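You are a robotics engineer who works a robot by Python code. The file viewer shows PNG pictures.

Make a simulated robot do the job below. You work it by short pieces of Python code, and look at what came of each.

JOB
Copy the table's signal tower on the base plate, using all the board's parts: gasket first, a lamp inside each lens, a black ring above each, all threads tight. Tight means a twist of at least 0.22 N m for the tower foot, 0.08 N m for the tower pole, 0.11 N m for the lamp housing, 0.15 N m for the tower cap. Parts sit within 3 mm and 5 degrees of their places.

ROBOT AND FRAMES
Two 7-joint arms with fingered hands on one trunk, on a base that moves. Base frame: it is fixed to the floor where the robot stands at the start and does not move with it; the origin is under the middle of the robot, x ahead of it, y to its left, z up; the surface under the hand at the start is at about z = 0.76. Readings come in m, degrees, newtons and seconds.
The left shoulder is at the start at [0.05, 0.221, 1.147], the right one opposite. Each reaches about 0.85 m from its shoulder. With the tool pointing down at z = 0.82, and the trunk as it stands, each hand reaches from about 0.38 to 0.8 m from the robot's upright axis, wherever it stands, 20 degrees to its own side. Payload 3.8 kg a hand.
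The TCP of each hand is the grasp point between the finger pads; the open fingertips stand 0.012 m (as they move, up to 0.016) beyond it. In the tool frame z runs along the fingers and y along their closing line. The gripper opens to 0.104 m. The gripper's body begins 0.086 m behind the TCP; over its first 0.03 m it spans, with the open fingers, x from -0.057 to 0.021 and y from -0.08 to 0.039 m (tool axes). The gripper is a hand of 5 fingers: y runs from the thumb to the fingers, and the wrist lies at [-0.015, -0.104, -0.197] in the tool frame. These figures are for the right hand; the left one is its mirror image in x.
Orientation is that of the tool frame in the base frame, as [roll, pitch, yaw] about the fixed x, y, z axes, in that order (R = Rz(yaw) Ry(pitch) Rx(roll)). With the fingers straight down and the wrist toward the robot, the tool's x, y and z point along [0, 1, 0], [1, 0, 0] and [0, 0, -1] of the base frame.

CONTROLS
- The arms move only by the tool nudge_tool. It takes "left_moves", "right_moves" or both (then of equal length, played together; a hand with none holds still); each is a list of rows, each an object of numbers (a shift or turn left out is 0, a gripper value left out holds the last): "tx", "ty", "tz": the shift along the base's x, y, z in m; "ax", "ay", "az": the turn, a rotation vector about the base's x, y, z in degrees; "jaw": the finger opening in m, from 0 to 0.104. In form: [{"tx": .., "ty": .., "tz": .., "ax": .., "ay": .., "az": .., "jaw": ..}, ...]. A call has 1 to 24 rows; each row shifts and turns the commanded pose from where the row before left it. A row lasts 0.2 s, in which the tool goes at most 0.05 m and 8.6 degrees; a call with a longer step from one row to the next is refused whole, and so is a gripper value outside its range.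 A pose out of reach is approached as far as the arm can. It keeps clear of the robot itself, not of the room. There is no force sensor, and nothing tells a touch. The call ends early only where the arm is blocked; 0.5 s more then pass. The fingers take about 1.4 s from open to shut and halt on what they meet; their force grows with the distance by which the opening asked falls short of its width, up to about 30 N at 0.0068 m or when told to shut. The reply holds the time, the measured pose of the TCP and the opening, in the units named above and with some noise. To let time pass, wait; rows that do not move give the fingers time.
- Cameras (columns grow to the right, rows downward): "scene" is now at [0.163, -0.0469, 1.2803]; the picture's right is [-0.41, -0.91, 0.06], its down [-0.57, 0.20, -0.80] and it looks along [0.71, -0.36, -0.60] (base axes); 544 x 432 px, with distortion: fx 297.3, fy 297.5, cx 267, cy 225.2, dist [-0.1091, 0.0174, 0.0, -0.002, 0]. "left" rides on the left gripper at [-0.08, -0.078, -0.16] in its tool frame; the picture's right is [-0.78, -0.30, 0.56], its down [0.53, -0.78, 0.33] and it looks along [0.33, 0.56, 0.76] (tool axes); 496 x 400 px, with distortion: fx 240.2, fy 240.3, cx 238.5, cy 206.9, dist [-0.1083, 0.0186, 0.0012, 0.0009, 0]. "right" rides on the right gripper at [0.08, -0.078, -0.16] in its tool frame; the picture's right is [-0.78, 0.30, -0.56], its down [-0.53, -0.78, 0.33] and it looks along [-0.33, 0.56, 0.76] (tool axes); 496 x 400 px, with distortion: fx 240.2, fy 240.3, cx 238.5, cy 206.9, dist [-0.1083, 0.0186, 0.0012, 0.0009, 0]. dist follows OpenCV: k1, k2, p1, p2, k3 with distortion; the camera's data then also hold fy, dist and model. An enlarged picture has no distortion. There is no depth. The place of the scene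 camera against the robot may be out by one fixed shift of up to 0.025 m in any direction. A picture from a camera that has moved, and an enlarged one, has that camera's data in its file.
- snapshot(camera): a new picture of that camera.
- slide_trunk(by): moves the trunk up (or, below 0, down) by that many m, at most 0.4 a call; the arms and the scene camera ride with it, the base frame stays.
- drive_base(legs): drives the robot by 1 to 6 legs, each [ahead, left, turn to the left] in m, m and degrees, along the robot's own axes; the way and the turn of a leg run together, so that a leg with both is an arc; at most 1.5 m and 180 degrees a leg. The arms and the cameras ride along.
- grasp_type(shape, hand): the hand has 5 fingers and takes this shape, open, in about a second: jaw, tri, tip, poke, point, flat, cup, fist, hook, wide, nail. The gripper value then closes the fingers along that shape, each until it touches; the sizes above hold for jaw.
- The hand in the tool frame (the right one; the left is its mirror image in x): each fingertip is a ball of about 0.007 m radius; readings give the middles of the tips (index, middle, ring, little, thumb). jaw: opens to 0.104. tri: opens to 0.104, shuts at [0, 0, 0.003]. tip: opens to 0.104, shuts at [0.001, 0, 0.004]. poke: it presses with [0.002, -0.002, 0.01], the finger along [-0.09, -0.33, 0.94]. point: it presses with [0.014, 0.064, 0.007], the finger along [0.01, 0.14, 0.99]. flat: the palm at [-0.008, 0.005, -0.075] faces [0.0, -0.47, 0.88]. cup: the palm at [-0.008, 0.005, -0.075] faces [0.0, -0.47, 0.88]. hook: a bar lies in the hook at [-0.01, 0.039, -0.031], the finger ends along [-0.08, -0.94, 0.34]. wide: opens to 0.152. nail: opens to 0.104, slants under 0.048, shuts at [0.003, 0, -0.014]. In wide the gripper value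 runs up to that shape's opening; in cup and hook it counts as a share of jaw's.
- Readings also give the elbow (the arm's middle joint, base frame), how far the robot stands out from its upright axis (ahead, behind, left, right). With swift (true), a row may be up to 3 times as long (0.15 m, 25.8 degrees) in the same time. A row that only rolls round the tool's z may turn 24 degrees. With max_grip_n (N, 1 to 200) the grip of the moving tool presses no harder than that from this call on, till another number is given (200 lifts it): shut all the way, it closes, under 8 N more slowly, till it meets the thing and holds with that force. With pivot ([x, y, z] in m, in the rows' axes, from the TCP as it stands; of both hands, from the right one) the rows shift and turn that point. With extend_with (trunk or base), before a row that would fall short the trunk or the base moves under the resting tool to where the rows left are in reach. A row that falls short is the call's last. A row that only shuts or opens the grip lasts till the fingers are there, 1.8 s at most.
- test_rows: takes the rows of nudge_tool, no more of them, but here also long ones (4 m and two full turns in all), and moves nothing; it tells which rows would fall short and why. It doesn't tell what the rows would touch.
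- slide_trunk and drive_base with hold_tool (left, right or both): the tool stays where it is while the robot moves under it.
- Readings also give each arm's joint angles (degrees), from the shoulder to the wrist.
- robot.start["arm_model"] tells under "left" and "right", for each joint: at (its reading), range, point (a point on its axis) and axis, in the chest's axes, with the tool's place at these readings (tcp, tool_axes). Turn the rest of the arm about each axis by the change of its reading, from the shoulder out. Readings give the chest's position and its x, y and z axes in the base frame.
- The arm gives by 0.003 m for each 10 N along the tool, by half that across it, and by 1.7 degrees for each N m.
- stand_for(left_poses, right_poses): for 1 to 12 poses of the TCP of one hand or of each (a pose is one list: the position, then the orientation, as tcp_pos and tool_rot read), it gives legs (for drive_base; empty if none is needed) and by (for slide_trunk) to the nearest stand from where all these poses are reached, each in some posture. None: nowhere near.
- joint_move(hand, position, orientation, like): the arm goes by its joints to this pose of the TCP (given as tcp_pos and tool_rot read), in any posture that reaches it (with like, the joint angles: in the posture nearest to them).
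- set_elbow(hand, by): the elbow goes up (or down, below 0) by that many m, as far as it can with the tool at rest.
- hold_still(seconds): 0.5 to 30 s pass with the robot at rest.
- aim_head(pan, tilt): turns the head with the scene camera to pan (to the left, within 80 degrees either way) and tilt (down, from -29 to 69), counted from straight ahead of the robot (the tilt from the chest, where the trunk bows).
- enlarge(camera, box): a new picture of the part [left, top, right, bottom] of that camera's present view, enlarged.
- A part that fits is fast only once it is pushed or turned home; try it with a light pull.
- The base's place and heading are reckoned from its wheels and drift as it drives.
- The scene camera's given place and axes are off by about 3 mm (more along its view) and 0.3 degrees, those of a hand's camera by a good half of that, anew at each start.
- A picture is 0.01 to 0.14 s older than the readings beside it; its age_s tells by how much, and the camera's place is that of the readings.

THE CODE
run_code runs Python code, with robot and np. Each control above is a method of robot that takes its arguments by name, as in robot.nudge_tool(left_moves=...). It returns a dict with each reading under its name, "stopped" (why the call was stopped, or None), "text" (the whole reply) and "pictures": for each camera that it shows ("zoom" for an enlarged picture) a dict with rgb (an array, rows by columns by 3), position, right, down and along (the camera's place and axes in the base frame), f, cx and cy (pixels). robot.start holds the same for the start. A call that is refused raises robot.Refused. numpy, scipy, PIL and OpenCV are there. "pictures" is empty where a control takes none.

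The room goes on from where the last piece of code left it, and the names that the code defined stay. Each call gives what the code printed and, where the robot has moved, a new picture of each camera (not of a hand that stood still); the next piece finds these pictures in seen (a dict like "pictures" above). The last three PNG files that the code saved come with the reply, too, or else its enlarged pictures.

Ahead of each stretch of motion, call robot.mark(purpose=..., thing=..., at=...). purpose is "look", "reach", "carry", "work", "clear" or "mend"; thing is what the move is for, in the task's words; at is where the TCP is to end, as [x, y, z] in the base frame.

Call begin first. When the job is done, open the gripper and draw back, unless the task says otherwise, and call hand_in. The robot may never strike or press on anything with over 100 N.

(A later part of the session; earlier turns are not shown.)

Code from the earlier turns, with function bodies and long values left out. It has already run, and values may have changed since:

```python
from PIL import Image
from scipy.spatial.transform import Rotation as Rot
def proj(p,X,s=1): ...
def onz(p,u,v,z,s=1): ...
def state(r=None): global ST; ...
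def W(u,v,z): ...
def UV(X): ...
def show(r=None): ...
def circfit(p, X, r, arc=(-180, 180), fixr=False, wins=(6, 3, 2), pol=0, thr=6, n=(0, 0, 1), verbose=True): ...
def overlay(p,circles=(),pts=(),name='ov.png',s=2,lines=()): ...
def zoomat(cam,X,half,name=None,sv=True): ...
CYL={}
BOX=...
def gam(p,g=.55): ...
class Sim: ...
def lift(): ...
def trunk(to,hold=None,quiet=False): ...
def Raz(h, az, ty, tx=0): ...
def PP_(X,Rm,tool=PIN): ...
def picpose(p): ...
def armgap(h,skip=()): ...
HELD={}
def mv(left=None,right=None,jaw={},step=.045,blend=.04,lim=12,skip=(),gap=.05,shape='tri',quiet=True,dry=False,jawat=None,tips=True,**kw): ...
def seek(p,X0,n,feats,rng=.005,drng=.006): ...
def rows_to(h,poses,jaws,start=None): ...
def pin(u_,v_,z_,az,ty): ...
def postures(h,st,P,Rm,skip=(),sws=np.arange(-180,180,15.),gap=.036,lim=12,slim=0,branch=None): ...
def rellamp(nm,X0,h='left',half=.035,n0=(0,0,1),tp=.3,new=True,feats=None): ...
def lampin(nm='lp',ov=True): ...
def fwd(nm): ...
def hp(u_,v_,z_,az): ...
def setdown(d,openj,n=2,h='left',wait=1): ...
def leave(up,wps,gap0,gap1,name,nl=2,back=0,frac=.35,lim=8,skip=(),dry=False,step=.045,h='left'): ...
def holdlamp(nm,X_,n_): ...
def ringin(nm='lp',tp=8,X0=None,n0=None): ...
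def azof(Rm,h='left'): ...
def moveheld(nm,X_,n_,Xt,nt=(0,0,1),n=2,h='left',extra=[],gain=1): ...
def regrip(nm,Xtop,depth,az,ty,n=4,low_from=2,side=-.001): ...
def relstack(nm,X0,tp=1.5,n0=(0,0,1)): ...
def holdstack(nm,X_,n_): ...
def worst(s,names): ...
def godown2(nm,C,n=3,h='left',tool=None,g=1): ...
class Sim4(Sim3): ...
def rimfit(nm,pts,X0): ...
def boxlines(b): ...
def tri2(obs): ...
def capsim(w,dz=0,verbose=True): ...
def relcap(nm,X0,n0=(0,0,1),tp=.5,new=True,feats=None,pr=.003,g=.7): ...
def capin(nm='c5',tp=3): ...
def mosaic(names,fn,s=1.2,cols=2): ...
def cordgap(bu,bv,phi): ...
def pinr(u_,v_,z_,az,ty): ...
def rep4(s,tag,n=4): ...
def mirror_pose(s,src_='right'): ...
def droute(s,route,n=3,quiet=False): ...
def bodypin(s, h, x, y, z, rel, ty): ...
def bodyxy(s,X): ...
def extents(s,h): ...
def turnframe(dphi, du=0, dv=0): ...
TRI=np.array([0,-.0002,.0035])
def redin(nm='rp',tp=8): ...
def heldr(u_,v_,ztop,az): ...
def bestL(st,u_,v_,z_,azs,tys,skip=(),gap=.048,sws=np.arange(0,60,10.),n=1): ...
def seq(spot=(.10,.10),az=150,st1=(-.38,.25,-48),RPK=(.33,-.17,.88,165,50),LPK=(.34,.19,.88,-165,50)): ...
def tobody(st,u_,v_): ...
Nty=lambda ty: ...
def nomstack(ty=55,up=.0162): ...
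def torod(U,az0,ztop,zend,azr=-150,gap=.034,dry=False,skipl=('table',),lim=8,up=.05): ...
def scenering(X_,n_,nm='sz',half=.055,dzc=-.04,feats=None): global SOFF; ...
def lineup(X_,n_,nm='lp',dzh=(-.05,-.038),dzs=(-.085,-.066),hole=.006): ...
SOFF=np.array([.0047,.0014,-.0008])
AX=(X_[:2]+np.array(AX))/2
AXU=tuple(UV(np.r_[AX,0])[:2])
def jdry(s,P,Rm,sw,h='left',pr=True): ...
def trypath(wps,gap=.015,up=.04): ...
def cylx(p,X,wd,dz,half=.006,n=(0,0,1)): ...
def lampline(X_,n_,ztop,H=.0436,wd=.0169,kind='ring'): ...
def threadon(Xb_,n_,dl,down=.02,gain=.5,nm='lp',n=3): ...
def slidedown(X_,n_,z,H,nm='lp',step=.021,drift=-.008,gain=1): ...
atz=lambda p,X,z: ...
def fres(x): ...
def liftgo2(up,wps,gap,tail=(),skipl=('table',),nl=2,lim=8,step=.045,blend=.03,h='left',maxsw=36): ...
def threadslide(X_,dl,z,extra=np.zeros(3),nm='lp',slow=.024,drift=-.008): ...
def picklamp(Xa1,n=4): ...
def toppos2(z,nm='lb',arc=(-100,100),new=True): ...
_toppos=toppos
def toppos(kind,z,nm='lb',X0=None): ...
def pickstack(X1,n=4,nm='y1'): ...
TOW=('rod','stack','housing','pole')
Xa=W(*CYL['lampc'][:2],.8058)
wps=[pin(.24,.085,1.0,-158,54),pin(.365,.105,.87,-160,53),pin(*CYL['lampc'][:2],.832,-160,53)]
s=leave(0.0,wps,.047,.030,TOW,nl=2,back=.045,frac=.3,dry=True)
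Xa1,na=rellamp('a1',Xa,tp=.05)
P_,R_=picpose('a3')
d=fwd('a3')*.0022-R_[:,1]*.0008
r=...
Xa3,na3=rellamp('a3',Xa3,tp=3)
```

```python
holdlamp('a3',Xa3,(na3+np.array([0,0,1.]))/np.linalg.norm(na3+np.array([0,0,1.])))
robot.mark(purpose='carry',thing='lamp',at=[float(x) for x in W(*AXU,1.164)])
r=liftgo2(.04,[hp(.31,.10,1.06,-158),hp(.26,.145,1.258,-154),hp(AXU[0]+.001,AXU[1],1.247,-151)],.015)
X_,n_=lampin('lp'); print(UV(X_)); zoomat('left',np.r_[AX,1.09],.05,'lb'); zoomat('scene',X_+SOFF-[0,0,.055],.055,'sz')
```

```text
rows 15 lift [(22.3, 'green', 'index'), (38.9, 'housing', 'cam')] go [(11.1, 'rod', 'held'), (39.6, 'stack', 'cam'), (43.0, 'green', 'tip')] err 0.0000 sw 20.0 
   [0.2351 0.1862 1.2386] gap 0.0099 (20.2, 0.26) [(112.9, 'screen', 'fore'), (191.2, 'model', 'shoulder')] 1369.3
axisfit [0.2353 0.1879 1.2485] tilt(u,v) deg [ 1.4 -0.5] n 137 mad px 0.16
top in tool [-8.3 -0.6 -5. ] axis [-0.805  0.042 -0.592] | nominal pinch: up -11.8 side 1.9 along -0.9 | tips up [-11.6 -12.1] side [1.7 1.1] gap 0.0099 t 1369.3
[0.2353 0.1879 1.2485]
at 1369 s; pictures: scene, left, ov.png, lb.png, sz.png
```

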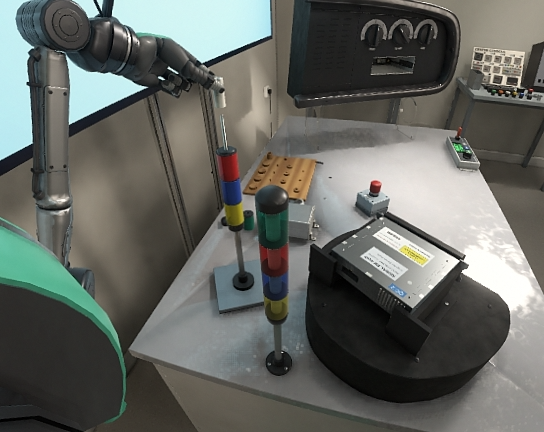

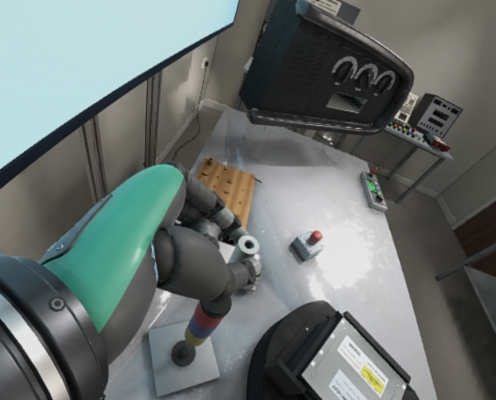

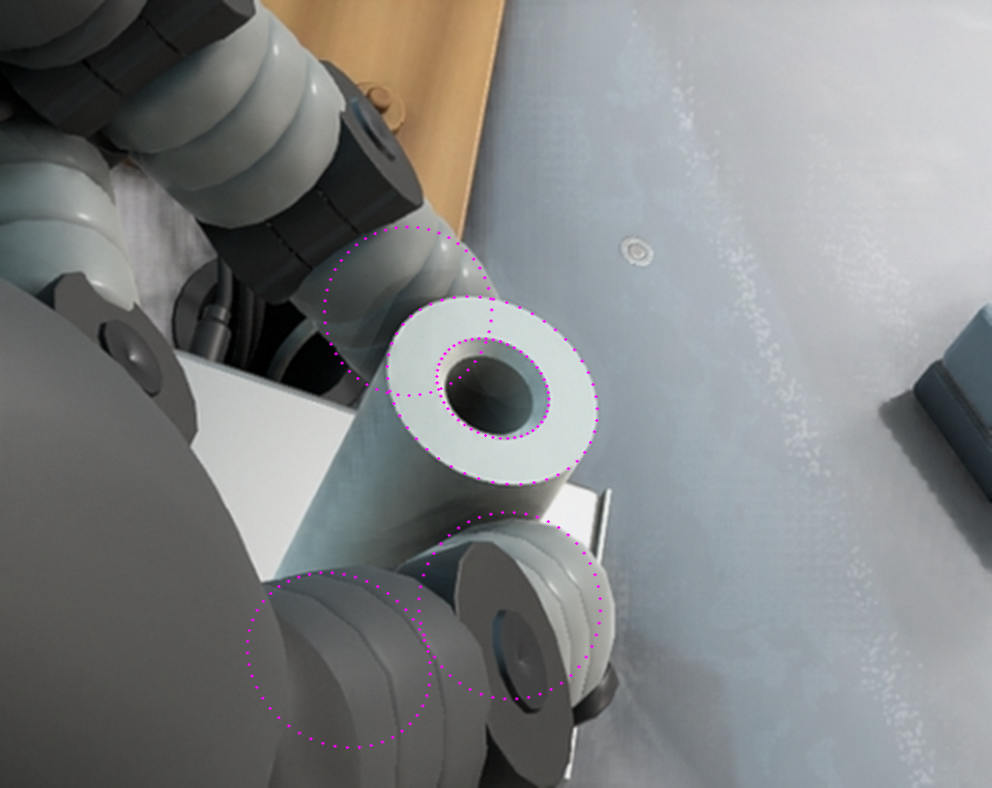

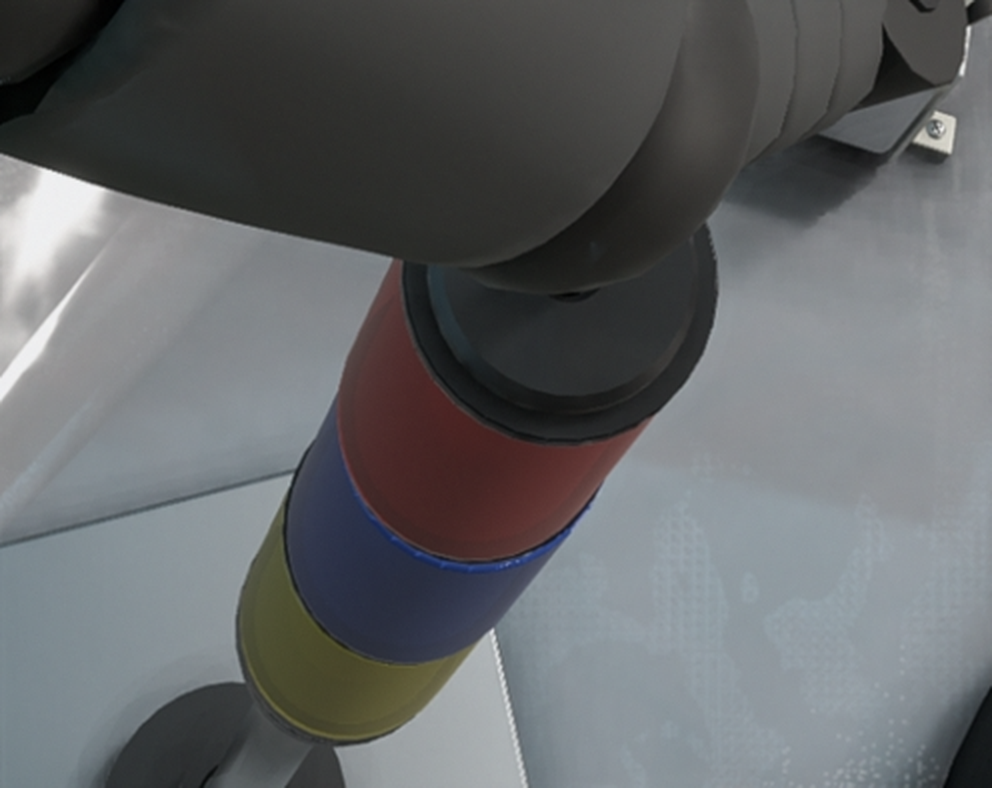

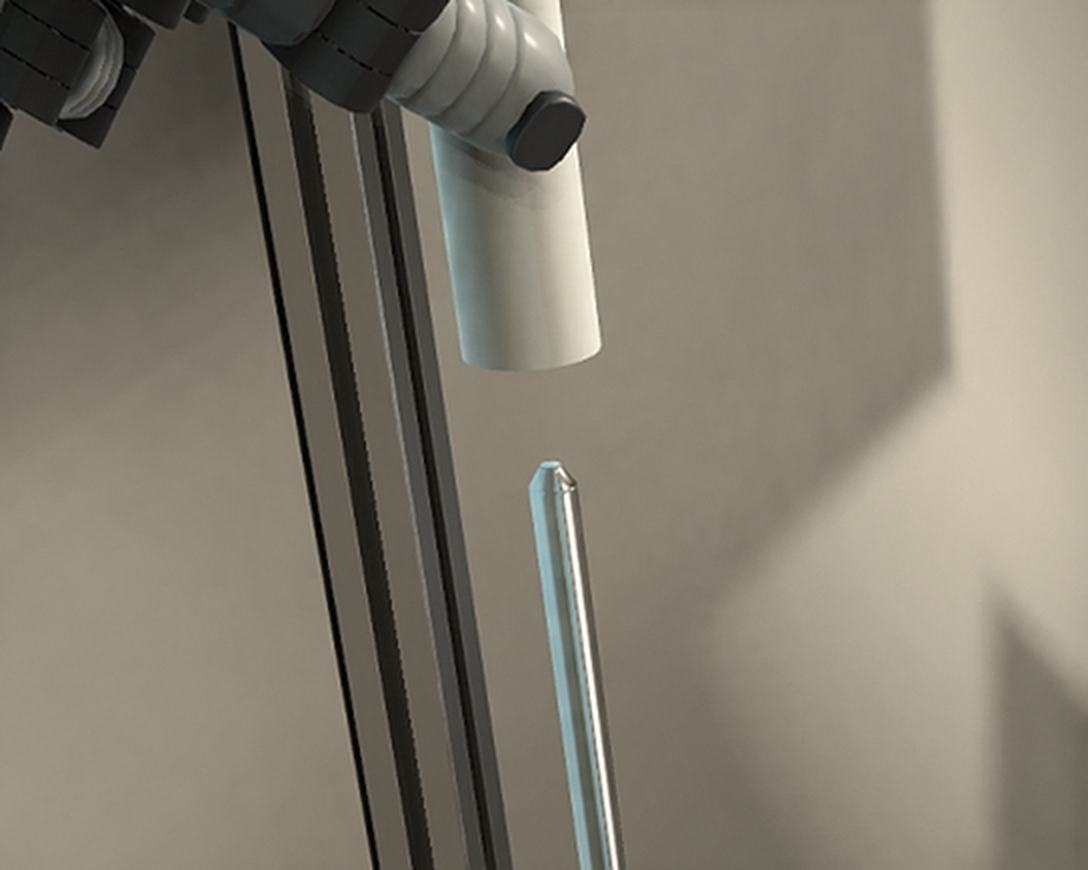

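```python
def toppos3(z,nm='lb',arc=(-60,80)):
    X0=np.r_[AX,z]; zoomat('left',X0,.03,nm,sv=False); pg=gam(nm,.7)
    Xs=seek(pg,X0,(0,0,1),[(-.0052,.01836,arc),(0,.01454,arc)],.004,0); Xs=onz(pg,*proj(pg,Xs)[0],z)
    X1_,r1=circfit(pg,Xs-[0,0,.0052],.01836,arc=arc,fixr=True,wins=(2,1.5),thr=2); X2_,r2=circfit(pg,X1_+[0,0,.0052],.01454,arc=arc,fixr=True,wins=(2,1.5),thr=1.5)
    overlay(pg,circles=[(X1_,r1),(X2_,r2)]); return (X1_+[0,0,.0052]+X2_)/2
def toppos(kind,z,nm='lb',X0=None): return toppos2(z,nm) if kind=='ring2' else toppos3(z,nm) if kind=='ring3' else _toppos(kind,z,nm,X0)
Xb_,dl=lampline(X_,n_,1.1322,kind='ring3'); print(dl*1e3,Xb_[2])
```

```text
cyl off 0.6 width 6.1 score 37
   cyl off 1.0 width 17.1 score 47
   cyl off 1.0 width 17.1 score 49
circle [0.2329 0.1891 1.127 ] dia 36.72 n 23 mad 0.05
circle [0.2328 0.1891 1.1322] dia 29.08 n 31 mad 0.02
scene lateral 0.4 (tilt 0.1 vs hand 0.2) | hand lateral 0.2 along -1.6 top [0.2329 0.1891 1.1322]
[-1.6007 -0.2928  0.    ] 1.2049002950327032
at 1369 s; pictures: sz.png, ov.png
```

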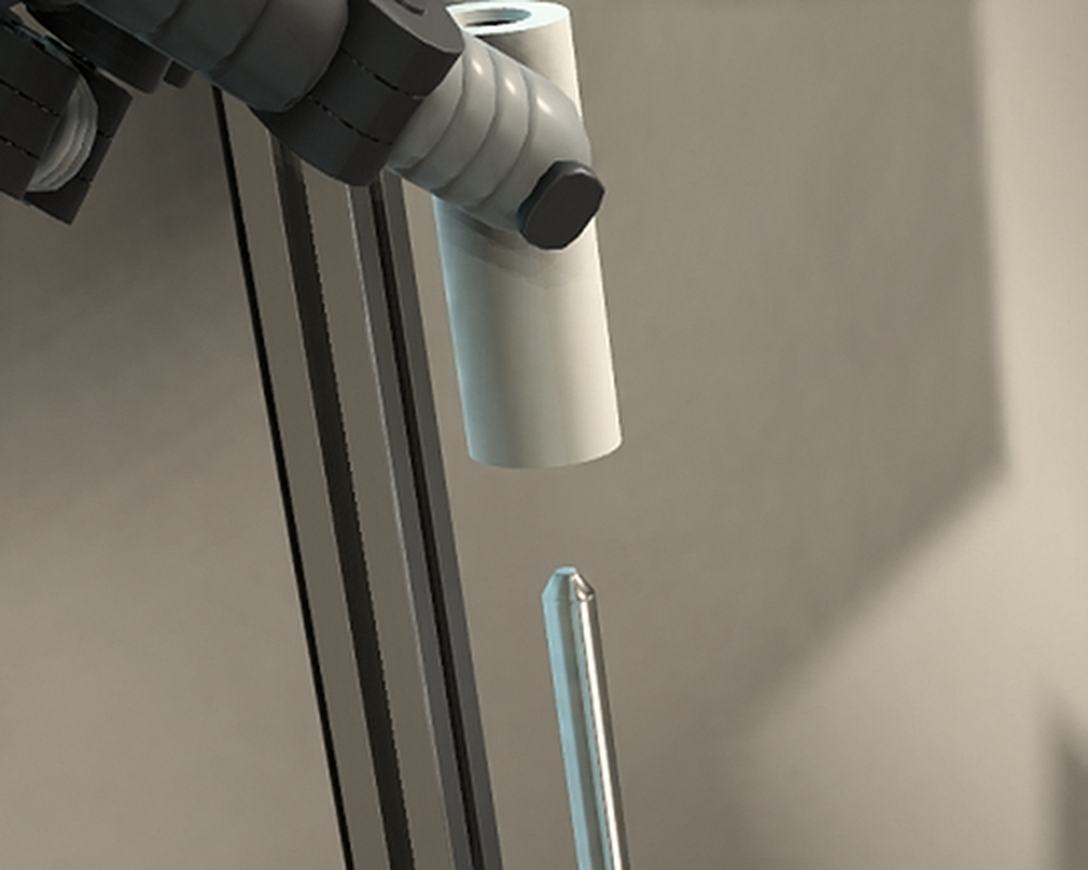

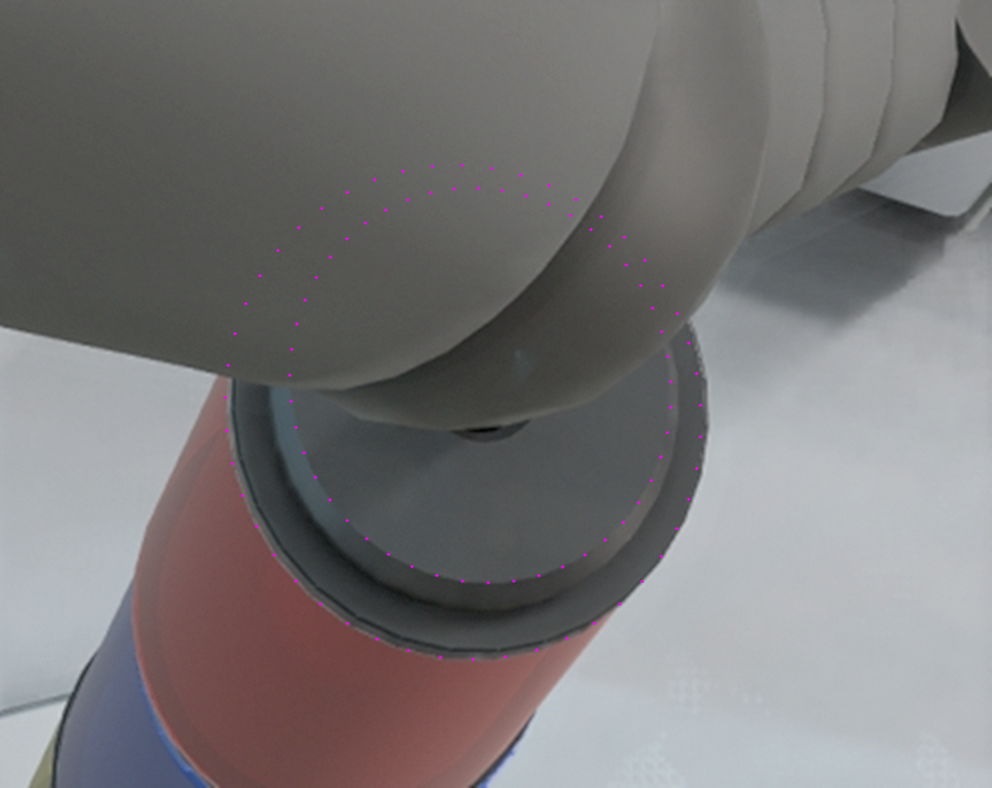

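```python
r=moveheld('lp',Xb_,n_,Xb_+dl+[0,0,-.008],n=2,gain=.5)
X_,n_=lampin('lp'); Xb_,dl=lampline(X_,n_,1.1322,kind='ring3'); print(dl*1e3,Xb_[2]); Image.open('ov.png').save('ov1.png')
if np.linalg.norm(dl)<.002:
    r=threadon(Xb_,n_,dl,down=.022)
    X_,n_=lampin('lp'); print(UV(X_)); zoomat('scene',X_+SOFF-[0,0,.035],.05,'sz')
```

```text
1370.1 gap 0.0099 None
axisfit [0.2332 0.1892 1.2411] tilt(u,v) deg [ 0.8 -0.3] n 131 mad px 0.13
top in tool [-8.3 -0.6 -5. ] axis [-0.804  0.04  -0.594] | nominal pinch: up -11.7 side 1.9 along -0.9 | tips up [-11.6 -12. ] side [1.7 1.1] gap 0.0099 t 1370.1
   cyl off 0.8 width 6.0 score 37
   cyl off 1.4 width 17.0 score 49
   cyl off 1.3 width 17.1 score 47
circle [0.2324 0.1898 1.127 ] dia 36.72 n 19 mad 0.03
circle [0.2324 0.1898 1.1322] dia 29.08 n 30 mad 0.01
scene lateral 0.6 (tilt 0.1 vs hand 0.0) | hand lateral 0.3 along -0.3 top [0.2324 0.1898 1.1322]
[-0.351  -0.5545  0.    ] 1.1975193269703346
1371.3 gap 0.0099 None
axisfit [0.2332 0.1931 1.2163] tilt(u,v) deg [0.9 4.6] n 134 mad px 0.15
top in tool [-8.6 -0.8 -4.4] axis [-0.848  0.011 -0.53 ] | nominal pinch: up -11.5 side 2.2 along -0.7 | tips up [-11.8 -11.7] side [2.  1.7] gap 0.0099 t 1371.3
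[0.2332 0.1931 1.2163]
at 1371 s; pictures: scene, left, ov1.png, ov.png, sz.png
```

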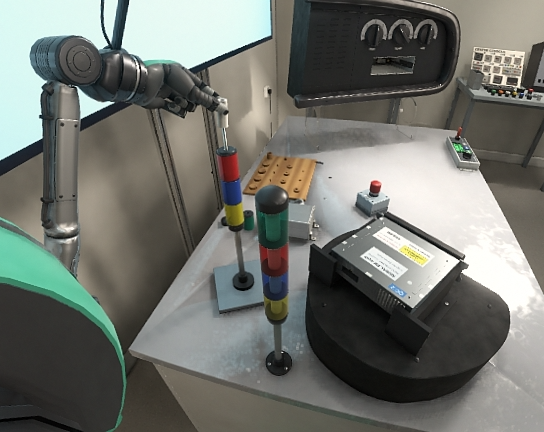

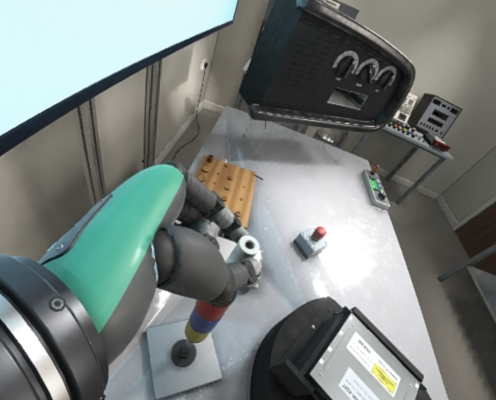

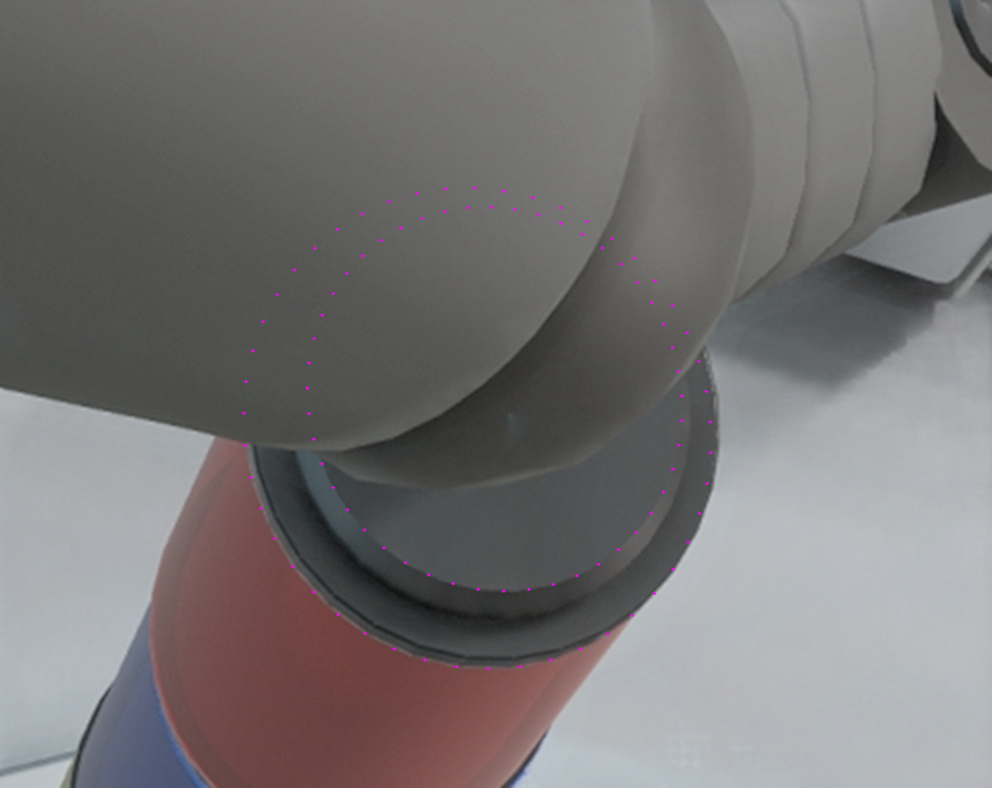

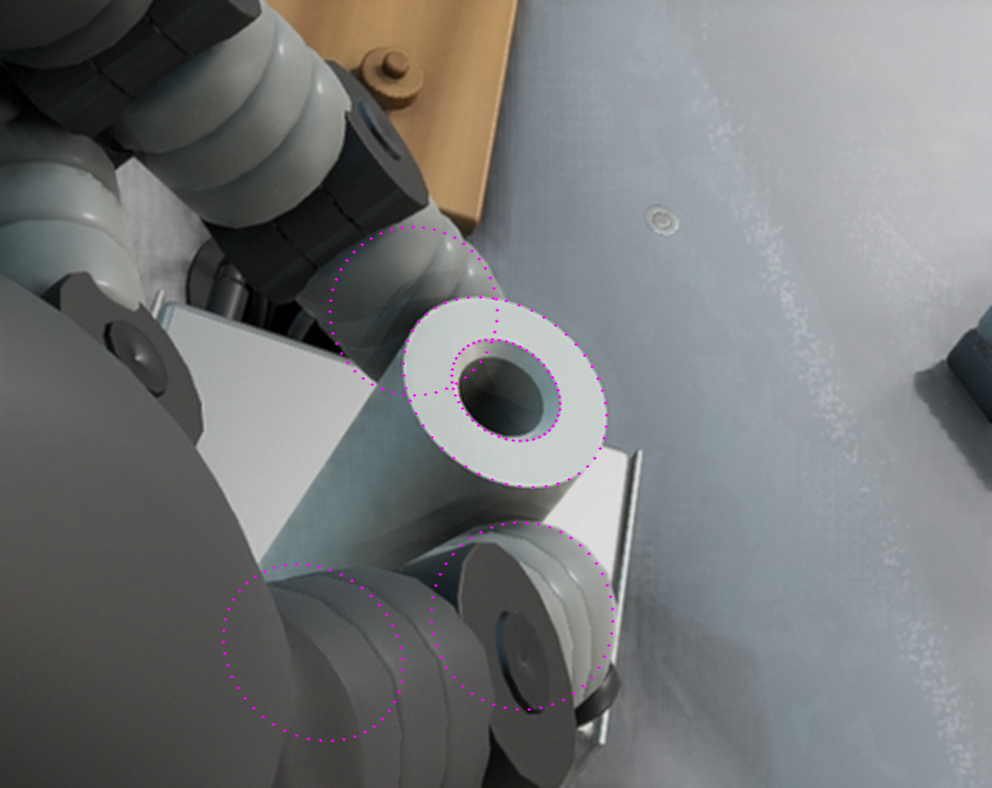

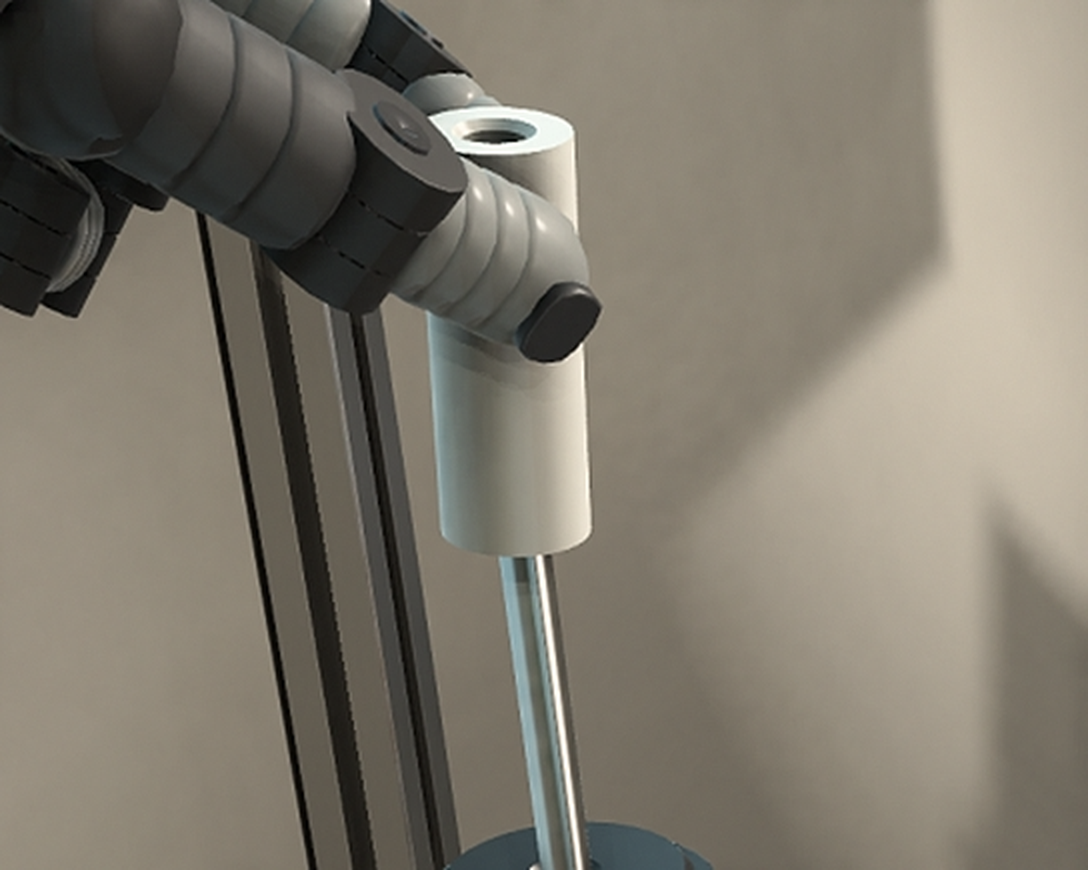

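```python
P_,R_=picpose('lp'); Cp=X_-n_*.0115; Xrod=W(.2326,.1898,Cp[2]); w=np.cross(n_,[0,0,1.]); Rr=Rot.from_rotvec(w*.4).as_matrix()
P1=Xrod+Rr@(P_-Cp); R1=Rr@R_; dz=X_[2]-1.1765
poses=[(P1+[0,0,-.002],R1)]+[(P1+[0,0,-dz*(i+1)/3],R1) for i in range(3)]
r=robot.nudge_tool(left_moves=rows_to('left',poses,[None]*4,start=(P_,R_))); state(r); print(r['stopped'],r['time'])
X_,n_=lampin('lp'); print(UV(X_)); zoomat('scene',X_+SOFF-[0,0,.03],.05,'sz')
```

```text
None 1372.5
axisfit [0.2304 0.19   1.1766] tilt(u,v) deg [-0.1 -0.4] n 126 mad px 0.16
top in tool [-8.4 -0.2 -4.6] axis [-0.817  0.029 -0.576] | nominal pinch: up -11.6 side 1.8 along -1.3 | tips up [-12.  -11.2] side [2.8 1.2] gap 0.01 t 1372.5
[0.2304 0.19   1.1766]
at 1372 s; pictures: scene, left, ov.png, sz.png
```

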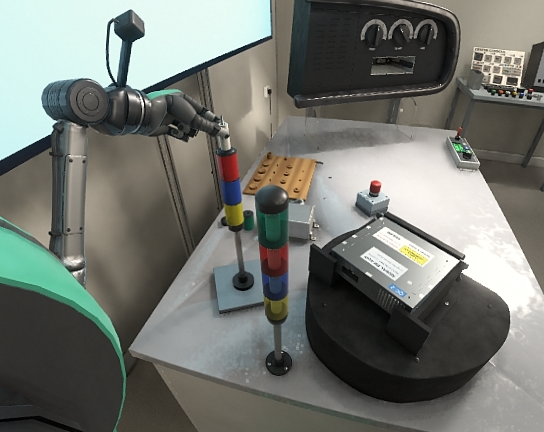

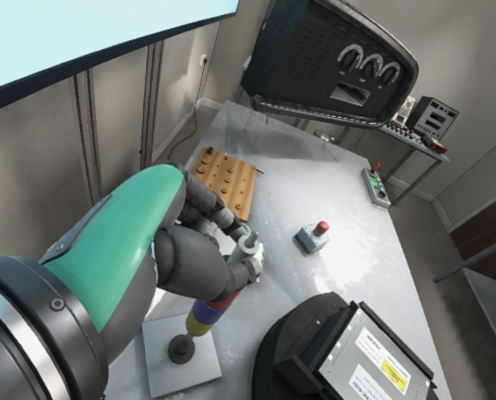

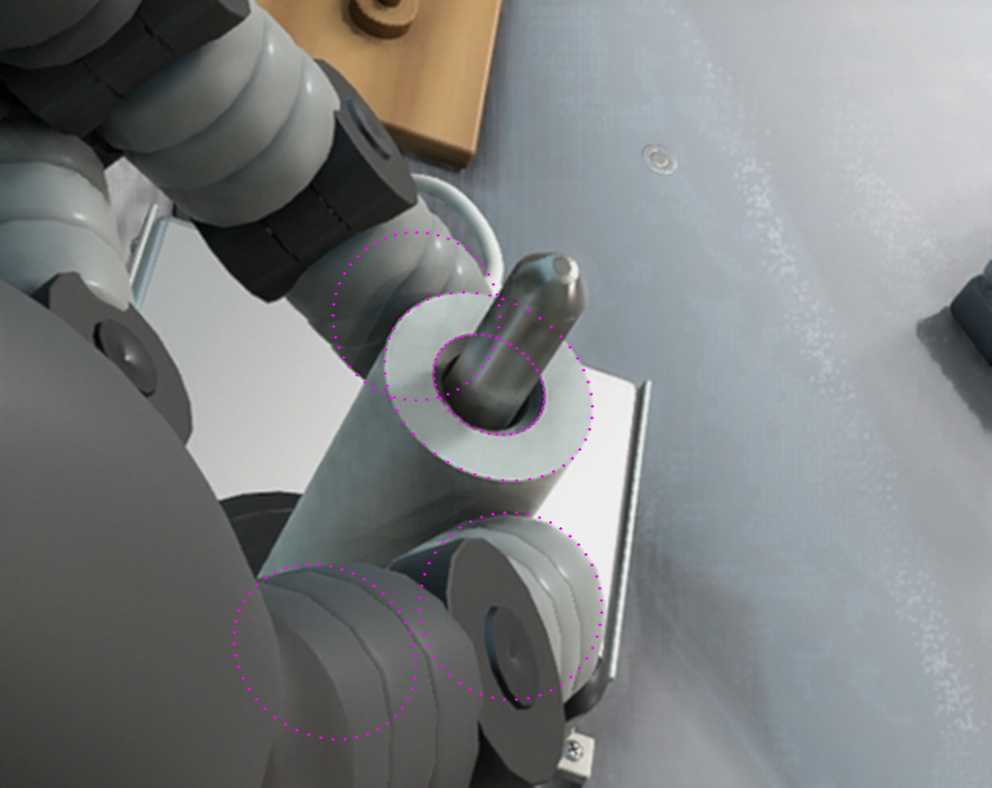

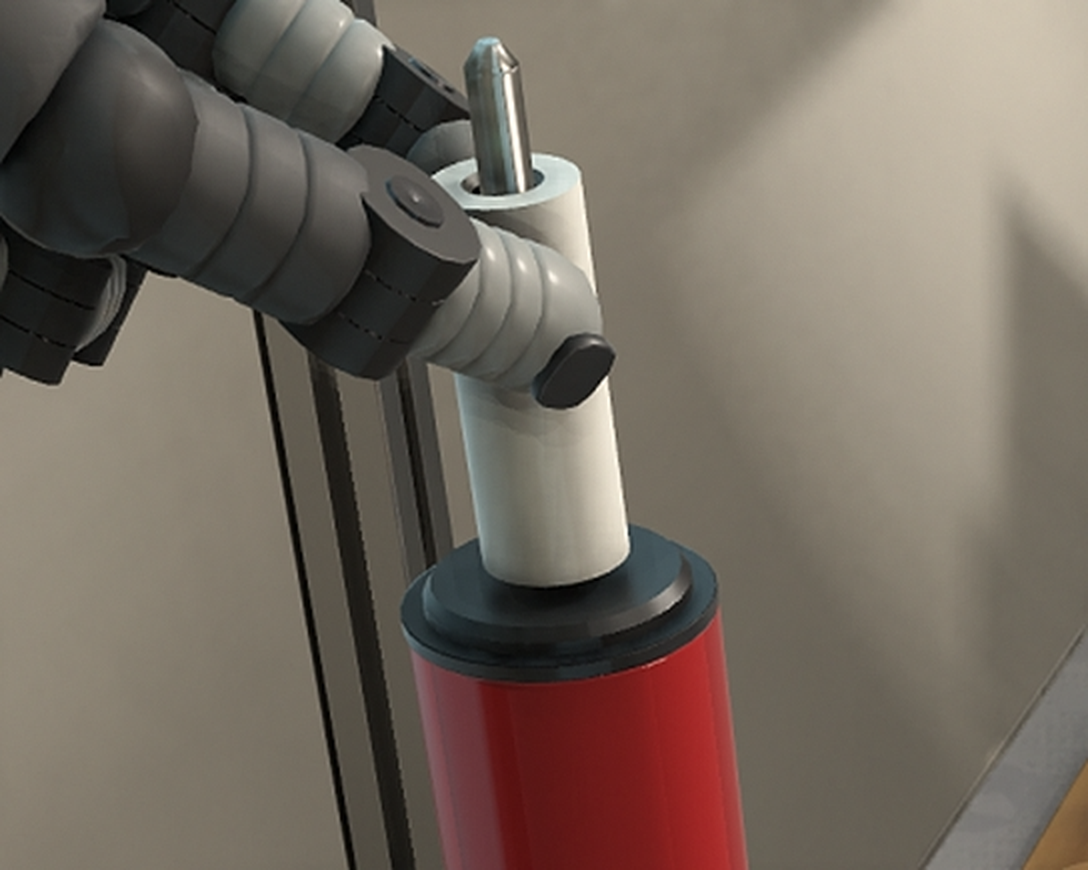

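```python
r=setdown([0,0,-.0028],.028,n=1,wait=0)
CYL['tl']=(AXU[0],AXU[1],.0085,1.13,1.175); TOW=('rod','stack','housing','pole','tl')
st=Sim().st
for lf in (.08,.04,0.):
    st2=[lf]+list(st[1:])
    for az in (-175,-168,-160):
        print(lf,'G',bestL(st2,*CYL['green'][:2],.7995,[az],[55],skip=('green',),gap=.048,sws=np.array([15.,25.])))
print(BOX['box'])
```

```text
1374.2 gap 0.0277 [0.2293 0.1891 1.1634] None
0.08 G [(90.8, -175, 55, 15.0, (33.2, 'pole', 'wr'), (12.6, 'box', 'tip'), 48, 140, [31.0, 25.0, 18.0, 42.0, 23.0, -13.0, 56.0])]
0.08 G [(97.4, -168, 55, 15.0, (53.4, 'stack', 'fore'), (12.4, 'cap', 'little'), 50, 154, [34.0, 27.0, 18.0, 35.0, 59.0, -16.0, 16.0])]
0.08 G [(92.2, -160, 55, 15.0, (67.6, 'stack', 'fore'), (7.2, 'capd', 'little'), 55, 182, [45.0, 32.0, 15.0, 16.0, 92.0, -23.0, -22.0])]
0.04 G [(90.8, -175, 55, 15.0, (33.2, 'pole', 'wr'), (12.6, 'box', 'tip'), 47, 132, [26.0, 24.0, 21.0, 58.0, 17.0, -24.0, 63.0])]
0.04 G [(97.4, -168, 55, 15.0, (57.6, 'pole', 'wr'), (12.4, 'cap', 'little'), 49, 142, [28.0, 26.0, 23.0, 54.0, 38.0, -25.0, 38.0])]
0.04 G [(92.2, -160, 55, 15.0, (75.2, 'stack', 'fore'), (7.2, 'capd', 'little'), 52, 159, [32.0, 29.0, 23.0, 46.0, 59.0, -29.0, 14.0])]
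0.0 G [(90.8, -175, 55, 15.0, (33.2, 'pole', 'wr'), (12.6, 'box', 'tip'), 46, 130, [25.0, 23.0, 24.0, 70.0, 15.0, -32.0, 65.0])]
0.0 G [(97.4, -168, 55, 15.0, (57.6, 'pole', 'wr'), (12.4, 'cap', 'little'), 48, 140, [26.0, 25.0, 26.0, 66.0, 32.0, -33.0, 46.0])]
0.0 G [(92.2, -160, 55, 15.0, (80.8, 'stack', 'fore'), (7.2, 'capd', 'little'), 51, 154, [29.0, 28.0, 27.0, 60.0, 49.0, -36.0, 27.0])]
((0.433, 0.527), (0.17, 0.316), (0.76, 0.8345))
at 1374 s; pictures: scene, left
```

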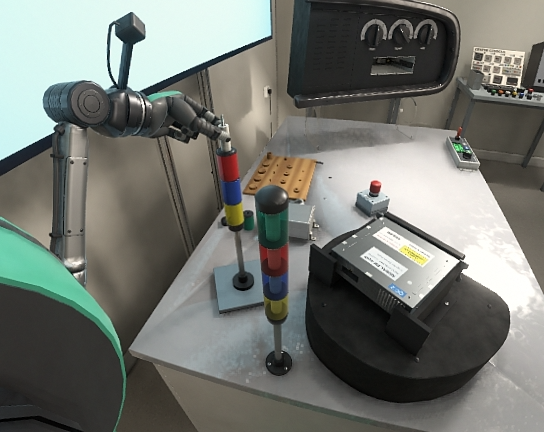

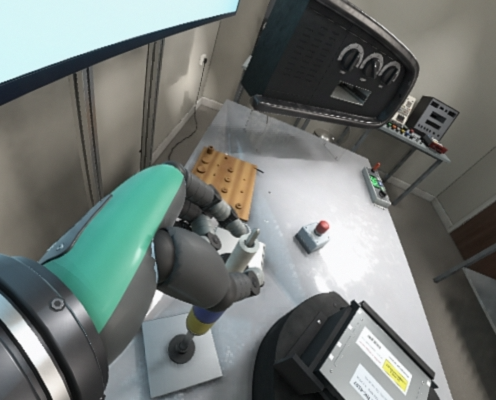

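```python
gu,gv=CYL['green'][:2]; cu,cv=CYL['cap'][:2]
for lf in (.04,.01,-.02):
    s=Sim4(gap=.03,shape='tip',skip=TOW); P_,R_=s.pose('left'); f=R_[:,2]*[1,1,0]; f/=np.linalg.norm(f); s.arms('b',left=[(P_-f*.045,R_),pin(.215,.11,1.14,-155,54)]); s.skip=(); s.worst={}
    s.trunk('t',lf); rep4(s,'== trunk %.2f'%lf,3); s.gap=.048
    s.arms('go',left=[pin(.30,.085,.95,-162,55),pin(.42,.105,.865,-168,55),pin(gu,gv,.842,-168,55)]); rep4(s,' hover',3)
    s.skip=('green',); s.arms('dn',left=[pin(gu,gv,.7995,-168,55)]); rep4(s,' green',3)
    s.held=nomstack(); s.gap=.034; s.arms('up',left=[hp(gu,gv,.857,-168)]); s.worst={}
    s.arms('go',left=[hp(.40,.10,.93,-166),hp(.31,.10,1.10,-160),hp(.26,.14,1.268,-156),hp(*AXU,1.262,-151)],blend=.03); rep4(s,' rod',4)
    st2=list(s.st)
    for ty in (0,10):
        o=[]
        for az in (-200,-190,-180,-170):
            Pp,Rp=PP_(W(cu,cv,.7695),Raz('left',az,ty),TRI)
            o+=[(az,sw,q.round(0).tolist(),c) for sw,q,c,sc_ in postures('left',st2,Pp,Rp,sws=np.array([20.]),branch=-1,skip=('cap','capd','capt','green'))]
        print('   cap ty',ty,o)
```

```text
== trunk 0.04 err 0.0001 [(50.0, 'screen', 'l', 'wrist'), (51.2, 'stack', 'l', 'tip'), (61.3, 'tl', 'l', 'tip')] self {'l': 152.2, 'r': 24.3} sw 15.0 34.5 L [0.21 0.11 1.1 ] [  5.  28.  59. 128.  54. -89.  52.] R [-0.1   0.69  0.8 ]
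 hover err 0.0000 [(16.3, 'box', 'l', 'tip'), (19.8, 'green', 'l', 'tip'), (46.3, 'stack', 'l', 'tip')] self {'l': 101.4, 'r': 24.3} sw 1.9 34.5 L [0.46 0.12 0.84] [ 30.  20.  33.  63.  29. -35.  36.] R [-0.1   0.69  0.8 ]
 green err 0.0000 [(12.4, 'cap', 'l', 'little'), (13.4, 'capd', 'l', 'ring'), (15.0, 'box', 'l', 'tip')] self {'l': 125.5, 'r': 24.3} sw 3.5 34.5 L [0.46 0.12 0.8 ] [ 31.  21.  32.  54.  36. -28.  30.] R [-0.1   0.69  0.8 ]
 rod err 0.0000 [(17.9, 'rod', 'l', 'held'), (31.0, 'box', 'l', 'tip'), (33.6, 'tl', 'l', 'held'), (47.7, 'stack', 'l', 'held')] self {'l': 113.9, 'r': 24.3} sw 11.3 34.5 L [0.23 0.19 1.25] [  37.   44.   36.  123.   51. -106.   69.] R [-0.1   0.69  0.8 ]
   cap ty 0 []
   cap ty 10 []
== trunk 0.01 err 0.0001 [(50.0, 'screen', 'l', 'wrist'), (51.3, 'stack', 'l', 'tip'), (59.7, 'bench', 'r', 'elbow')] self {'l': 152.3, 'r': 23.6} sw 15.3 33.5 L [0.21 0.11 1.07] [  5.  28.  61. 129.  55. -90.  52.] R [-0.1   0.69  0.77]
 hover err 0.0000 [(16.3, 'box', 'l', 'tip'), (19.8, 'green', 'l', 'tip'), (46.3, 'stack', 'l', 'tip')] self {'l': 112.2, 'r': 23.6} sw 4.6 33.5 L [0.46 0.12 0.84] [ 30.  21.  33.  70.  27. -40.  42.] R [-0.1   0.69  0.77]
 green err 0.0000 [(12.4, 'cap', 'l', 'little'), (13.3, 'capd', 'l', 'ring'), (15.0, 'box', 'l', 'tip')] self {'l': 126.8, 'r': 23.6} sw 5.6 33.5 L [0.46 0.12 0.8 ] [ 29.  21.  32.  63.  31. -33.  38.] R [-0.1   0.69  0.77]
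 rod err 0.0002 [(17.9, 'rod', 'l', 'held'), (31.2, 'box', 'l', 'tip'), (33.6, 'tl', 'l', 'held'), (47.7, 'stack', 'l', 'held')] self {'l': 122.8, 'r': 23.6} sw 13.6 33.5 L [0.23 0.19 1.25] [  43.   50.   34.  121.   55. -107.   73.] R [-0.1   0.69  0.77]
   cap ty 0 [(-200, np.float64(20.0), [63.0, 35.0, -0.0, 21.0, 5.0, -47.0, 24.0], (21.3, 'stack', 'fore')), (-190, np.float64(20.0), [62.0, 36.0, 1.0, 20.0, 14.0, -45.0, 8.0], (35.1, 'stack', 'fore'))]
   cap ty 10 [(-200, np.float64(20.0), [55.0, 34.0, 4.0, 32.0, 1.0, -51.0, 46.0], (25.3, 'stack', 'fore')), (-190, np.float64(20.0), [54.0, 36.0, 6.0, 31.0, 10.0, -48.0, 31.0], (40.3, 'stack', 'fore')), (-180, np.float64(20.0), [57.0, 38.0, 6.0, 27.0, 20.0, -46.0, 14.0], (53.2, 'stack', 'fore'))]
== trunk -0.02 err 0.0001 [(42.7, 'bench', 'r', 'elbow'), (50.0, 'screen', 'l', 'wrist'), (51.2, 'stack', 'l', 'tip')] self {'l': 152.2, 'r': 22.5} sw 15.7 32.0 L [0.21 0.11 1.04] [  6.  28.  63. 130.  57. -90.  52.] R [-0.1   0.69  0.74]
 hover err 0.0000 [(16.3, 'box', 'l', 'tip'), (19.8, 'green', 'l', 'tip'), (42.7, 'bench', 'r', 'elbow')] self {'l': 125.7, 'r': 22.5} sw 8.2 32.0 L [0.46 0.12 0.84] [ 29.  23.  32.  77.  26. -45.  48.] R [-0.1   0.69  0.74]
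 green err 0.0000 [(12.4, 'cap', 'l', 'little'), (13.3, 'capd', 'l', 'ring'), (15.0, 'box', 'l', 'tip')] self {'l': 130.5, 'r': 22.5} sw 8.8 32.0 L [0.46 0.12 0.8 ] [ 28.  22.  31.  72.  29. -39.  44.] R [-0.1   0.69  0.74]
 rod err 0.0002 [(17.9, 'rod', 'l', 'held'), (31.1, 'box', 'l', 'tip'), (33.6, 'tl', 'l', 'held'), (42.7, 'bench', 'r', 'elbow')] self {'l': 133.7, 'r': 22.5} sw 17.8 32.0 L [0.23 0.19 1.25] [  48.   58.   31.  118.   62. -106.   77.] R [-0.1   0.69  0.74]
   cap ty 0 [(-200, np.float64(20.0), [56.0, 36.0, 6.0, 40.0, 6.0, -58.0, 23.0], (27.2, 'housing', 'fore')), (-190, np.float64(20.0), [55.0, 37.0, 8.0, 40.0, 14.0, -56.0, 9.0], (40.8, 'housing', 'fore')), (-180, np.float64(20.0), [56.0, 39.0, 8.0, 37.0, 23.0, -55.0, -5.0], (53.3, 'housing', 'fore')), (-170, np.float64(20.0), [60.0, 40.0, 6.0, 30.0, 32.0, -54.0, -21.0], (63.1, 'stack', 'fore'))]
   cap ty 10 [(-200, np.float64(20.0), [51.0, 35.0, 9.0, 45.0, 2.0, -60.0, 45.0], (29.4, 'stack', 'fore')), (-190, np.float64(20.0), [50.0, 36.0, 10.0, 45.0, 10.0, -57.0, 31.0], (44.3, 'housing', 'fore')), (-180, np.float64(20.0), [51.0, 38.0, 11.0, 42.0, 19.0, -55.0, 16.0], (57.7, 'housing', 'fore')), (-170, np.float64(20.0), [54.0, 40.0, 10.0, 36.0, 29.0, -54.0, 1.0], (69.5, 'housing', 'fore'))]
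at 1374 s; pictures: none, as the robot has not moved
```

```python
Xg=W(gu,gv,.8165)
robot.mark(purpose='reach',thing='green lens',at=[float(x) for x in Xg-[0,0,.017]])
r=leave(0.0,[pin(.22,.115,1.13,-155,55)],.028,.049,TOW,nl=2,back=.045,frac=0)
r=trunk(-.02,quiet=True); print(r['stopped'],lift(),UV(r['left_tcp_pos']),UV(r['right_tcp_pos']),armgap('right'))
r=mv(left=[pin(.30,.088,.95,-162,55),pin(.42,.108,.868,-168,55),pin(gu,gv,.842,-168,55)],gap=.048,shape='tip',lim=12)
Xg1,ng=relstack('y1',Xg,tp=.3); print(UV(Xg1))
```

```text
rows 4 lift [(80.6, 'screen', 'wrist'), (161.7, 'model', 'thumb')] go [(36.7, 'stack', 'tip'), (42.2, 'tl', 'tip'), (48.8, 'rod', 'tip')] err 0.0000 q [  3.  25.  56. 127.  51. -86.  51.] jm 17.0 sw 14.3 
   [0.2215 0.1121 1.1337] q [3.6, 25.9, 55.2, 126.5, 50.9, -86.5, 51.7] gap 0.0483 (14.6, 0.262) [(56.3, 'screen', 'wr'), (191.2, 'model', 'shoulder')] 1375.6
None -0.01999999999999999 [0.2214 0.111  1.0345] [-0.1014  0.6857  0.7478] [(34.9, 'bench', 'elbow'), (187.1, 'benchtop', 'elbow')]
rows 9 clear [(16.3, 'box', 'l', 'tip'), (19.8, 'green', 'l', 'tip'), (39.1, 'stack', 'l', 'tip')] err 0.0000 
   left [0.4565 0.1225 0.8429] q [29.3, 21.3, 32.8, 77.3, 26.3, -45.0, 45.4] swivel (6.5, 0.17) [(46.1, 'housing', 'wr'), (46.7, 'stack', 'wr')]
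axisfit [0.4597 0.1273 0.8177] tilt(u,v) deg [ 0. -0.] n 136 mad px 0.08
centre in tool [22.6 -1.8 20.4] axis [-0.822  0.003 -0.569] | nominal pinch: up 28.2 side -1.0 along 0.3 | tips up [27.8 27.5] side [-0.4 -1.5] gap 0.0485 t 1379.8
[0.4597 0.1273 0.8177]
at 1380 s; pictures: scene, right, left, ov.png
```

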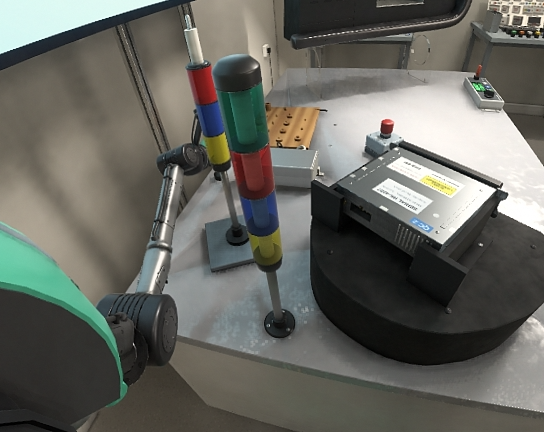

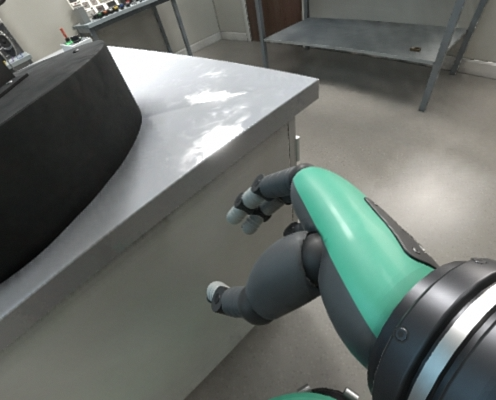

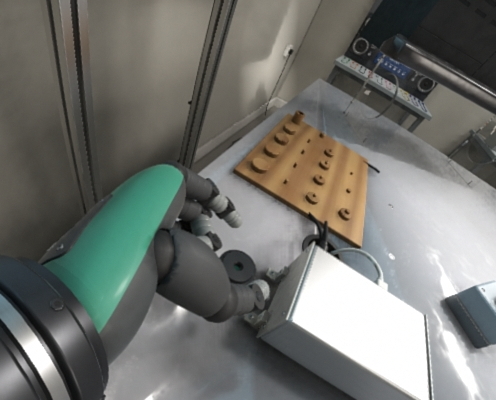

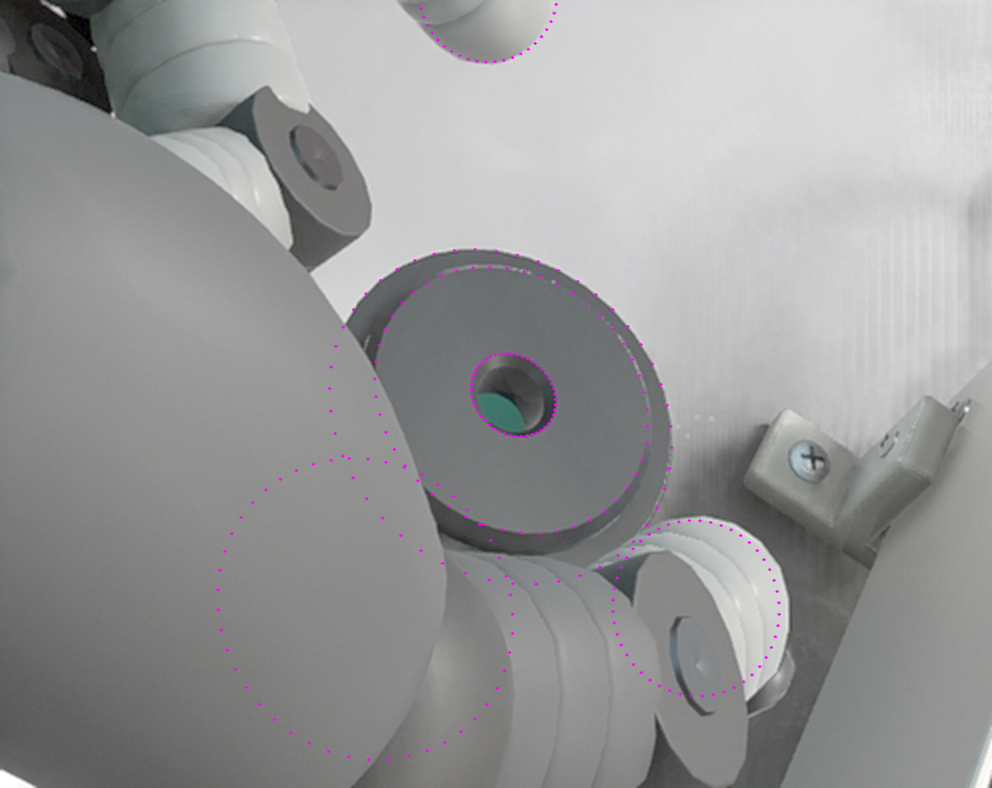

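```python
Xy3,ny3=pickstack(Xg1)
holdstack('y3',Xy3,[0,0,1.]); CYL.pop('green')
trypath([(.40,.10,.93,-166),(.31,.10,1.10,-160),(.26,.14,1.268,-156),(*AXU,1.262,-151)],gap=.034)
trypath([(.41,.105,.93,-166),(.32,.11,1.10,-160),(.275,.15,1.268,-158),(*AXU,1.262,-151)],gap=.034)
show()
```

```text
shift [  0.1  -1.  -40.1]
1380.9 None [(56.3, 'pole', 'wr'), (59.2, 'stack', 'wr')]
axisfit [0.4587 0.1259 0.8179] tilt(u,v) deg [ 0. -0.] n 142 mad px 0.12
centre in tool [-9.7 -2.7 -5.1] axis [-0.823  0.003 -0.568] | nominal pinch: up -12.9 side 1.6 along 1.2 | tips up [-13.2 -13.5] side [2.2 1.1] gap 0.0485 t 1380.9
shift [-1.6  1.  -0. ]
1382.9 0.0348 [[0.0006, 0.0233, 0.0041], [-0.0002, -0.0254, 0.003], [0.0083, -0.0046, -0.0533]] None
axisfit [0.4577 0.1265 0.8187] tilt(u,v) deg [ 0.3 -0.1] n 140 mad px 0.11
centre in tool [-10.1  -2.4  -4.4] axis [-0.824  0.006 -0.567] | nominal pinch: up -12.8 side 0.8 along 0.9 | tips up [-13.5 -12.5] side [1.  0.5] gap 0.0348 t 1382.9
 err 0.0002 [(17.9, 'rod', 'l', 'held'), (27.4, 'box', 'l', 'tip'), (33.6, 'tl', 'l', 'held')] self {'l': 128.4, 'r': 22.4} sw 15.0 4.6 L [0.23 0.19 1.25] [  50.   56.   31.  118.   59. -108.   76.] R [-0.1   0.69  0.74]
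 err 0.0002 [(17.9, 'rod', 'l', 'held'), (27.9, 'box', 'l', 'tip'), (33.6, 'tl', 'l', 'held')] self {'l': 129.1, 'r': 22.4} sw 10.8 4.6 L [0.23 0.19 1.25] [  54.   53.   30.  118.   56. -111.   74.] R [-0.1   0.69  0.74]
left uvz [0.4578 0.1233 0.8038] rot [179.8626307601459, 55.33170986145274, 105.1904374734764] gap 0.0348 q [28.4, 20.6, 32.4, 71.9, 28.9, -38.9, 42.0] elbow [-0.0583  0.1665  0.8832]
right uvz [-0.0997  0.6873  0.747 ] rot [179.8, -47.7, -1.8] gap 0.0496 q [-49.3, 8.2, -3.3, 139.6, -5.7, -23.2, 69.7] elbow [-0.5978  0.5971  0.9511]
t 1382.9 base uv [-0.3367  0.4196] hd -52.8 chest [-0.0036, -0.0063, 1.1322] pitch 9.5 trunk [-0.206, 0.251] out [0.651, 0.353, 0.64, 0.34] stopped None
at 1383 s; pictures: scene, left, ov.png
```

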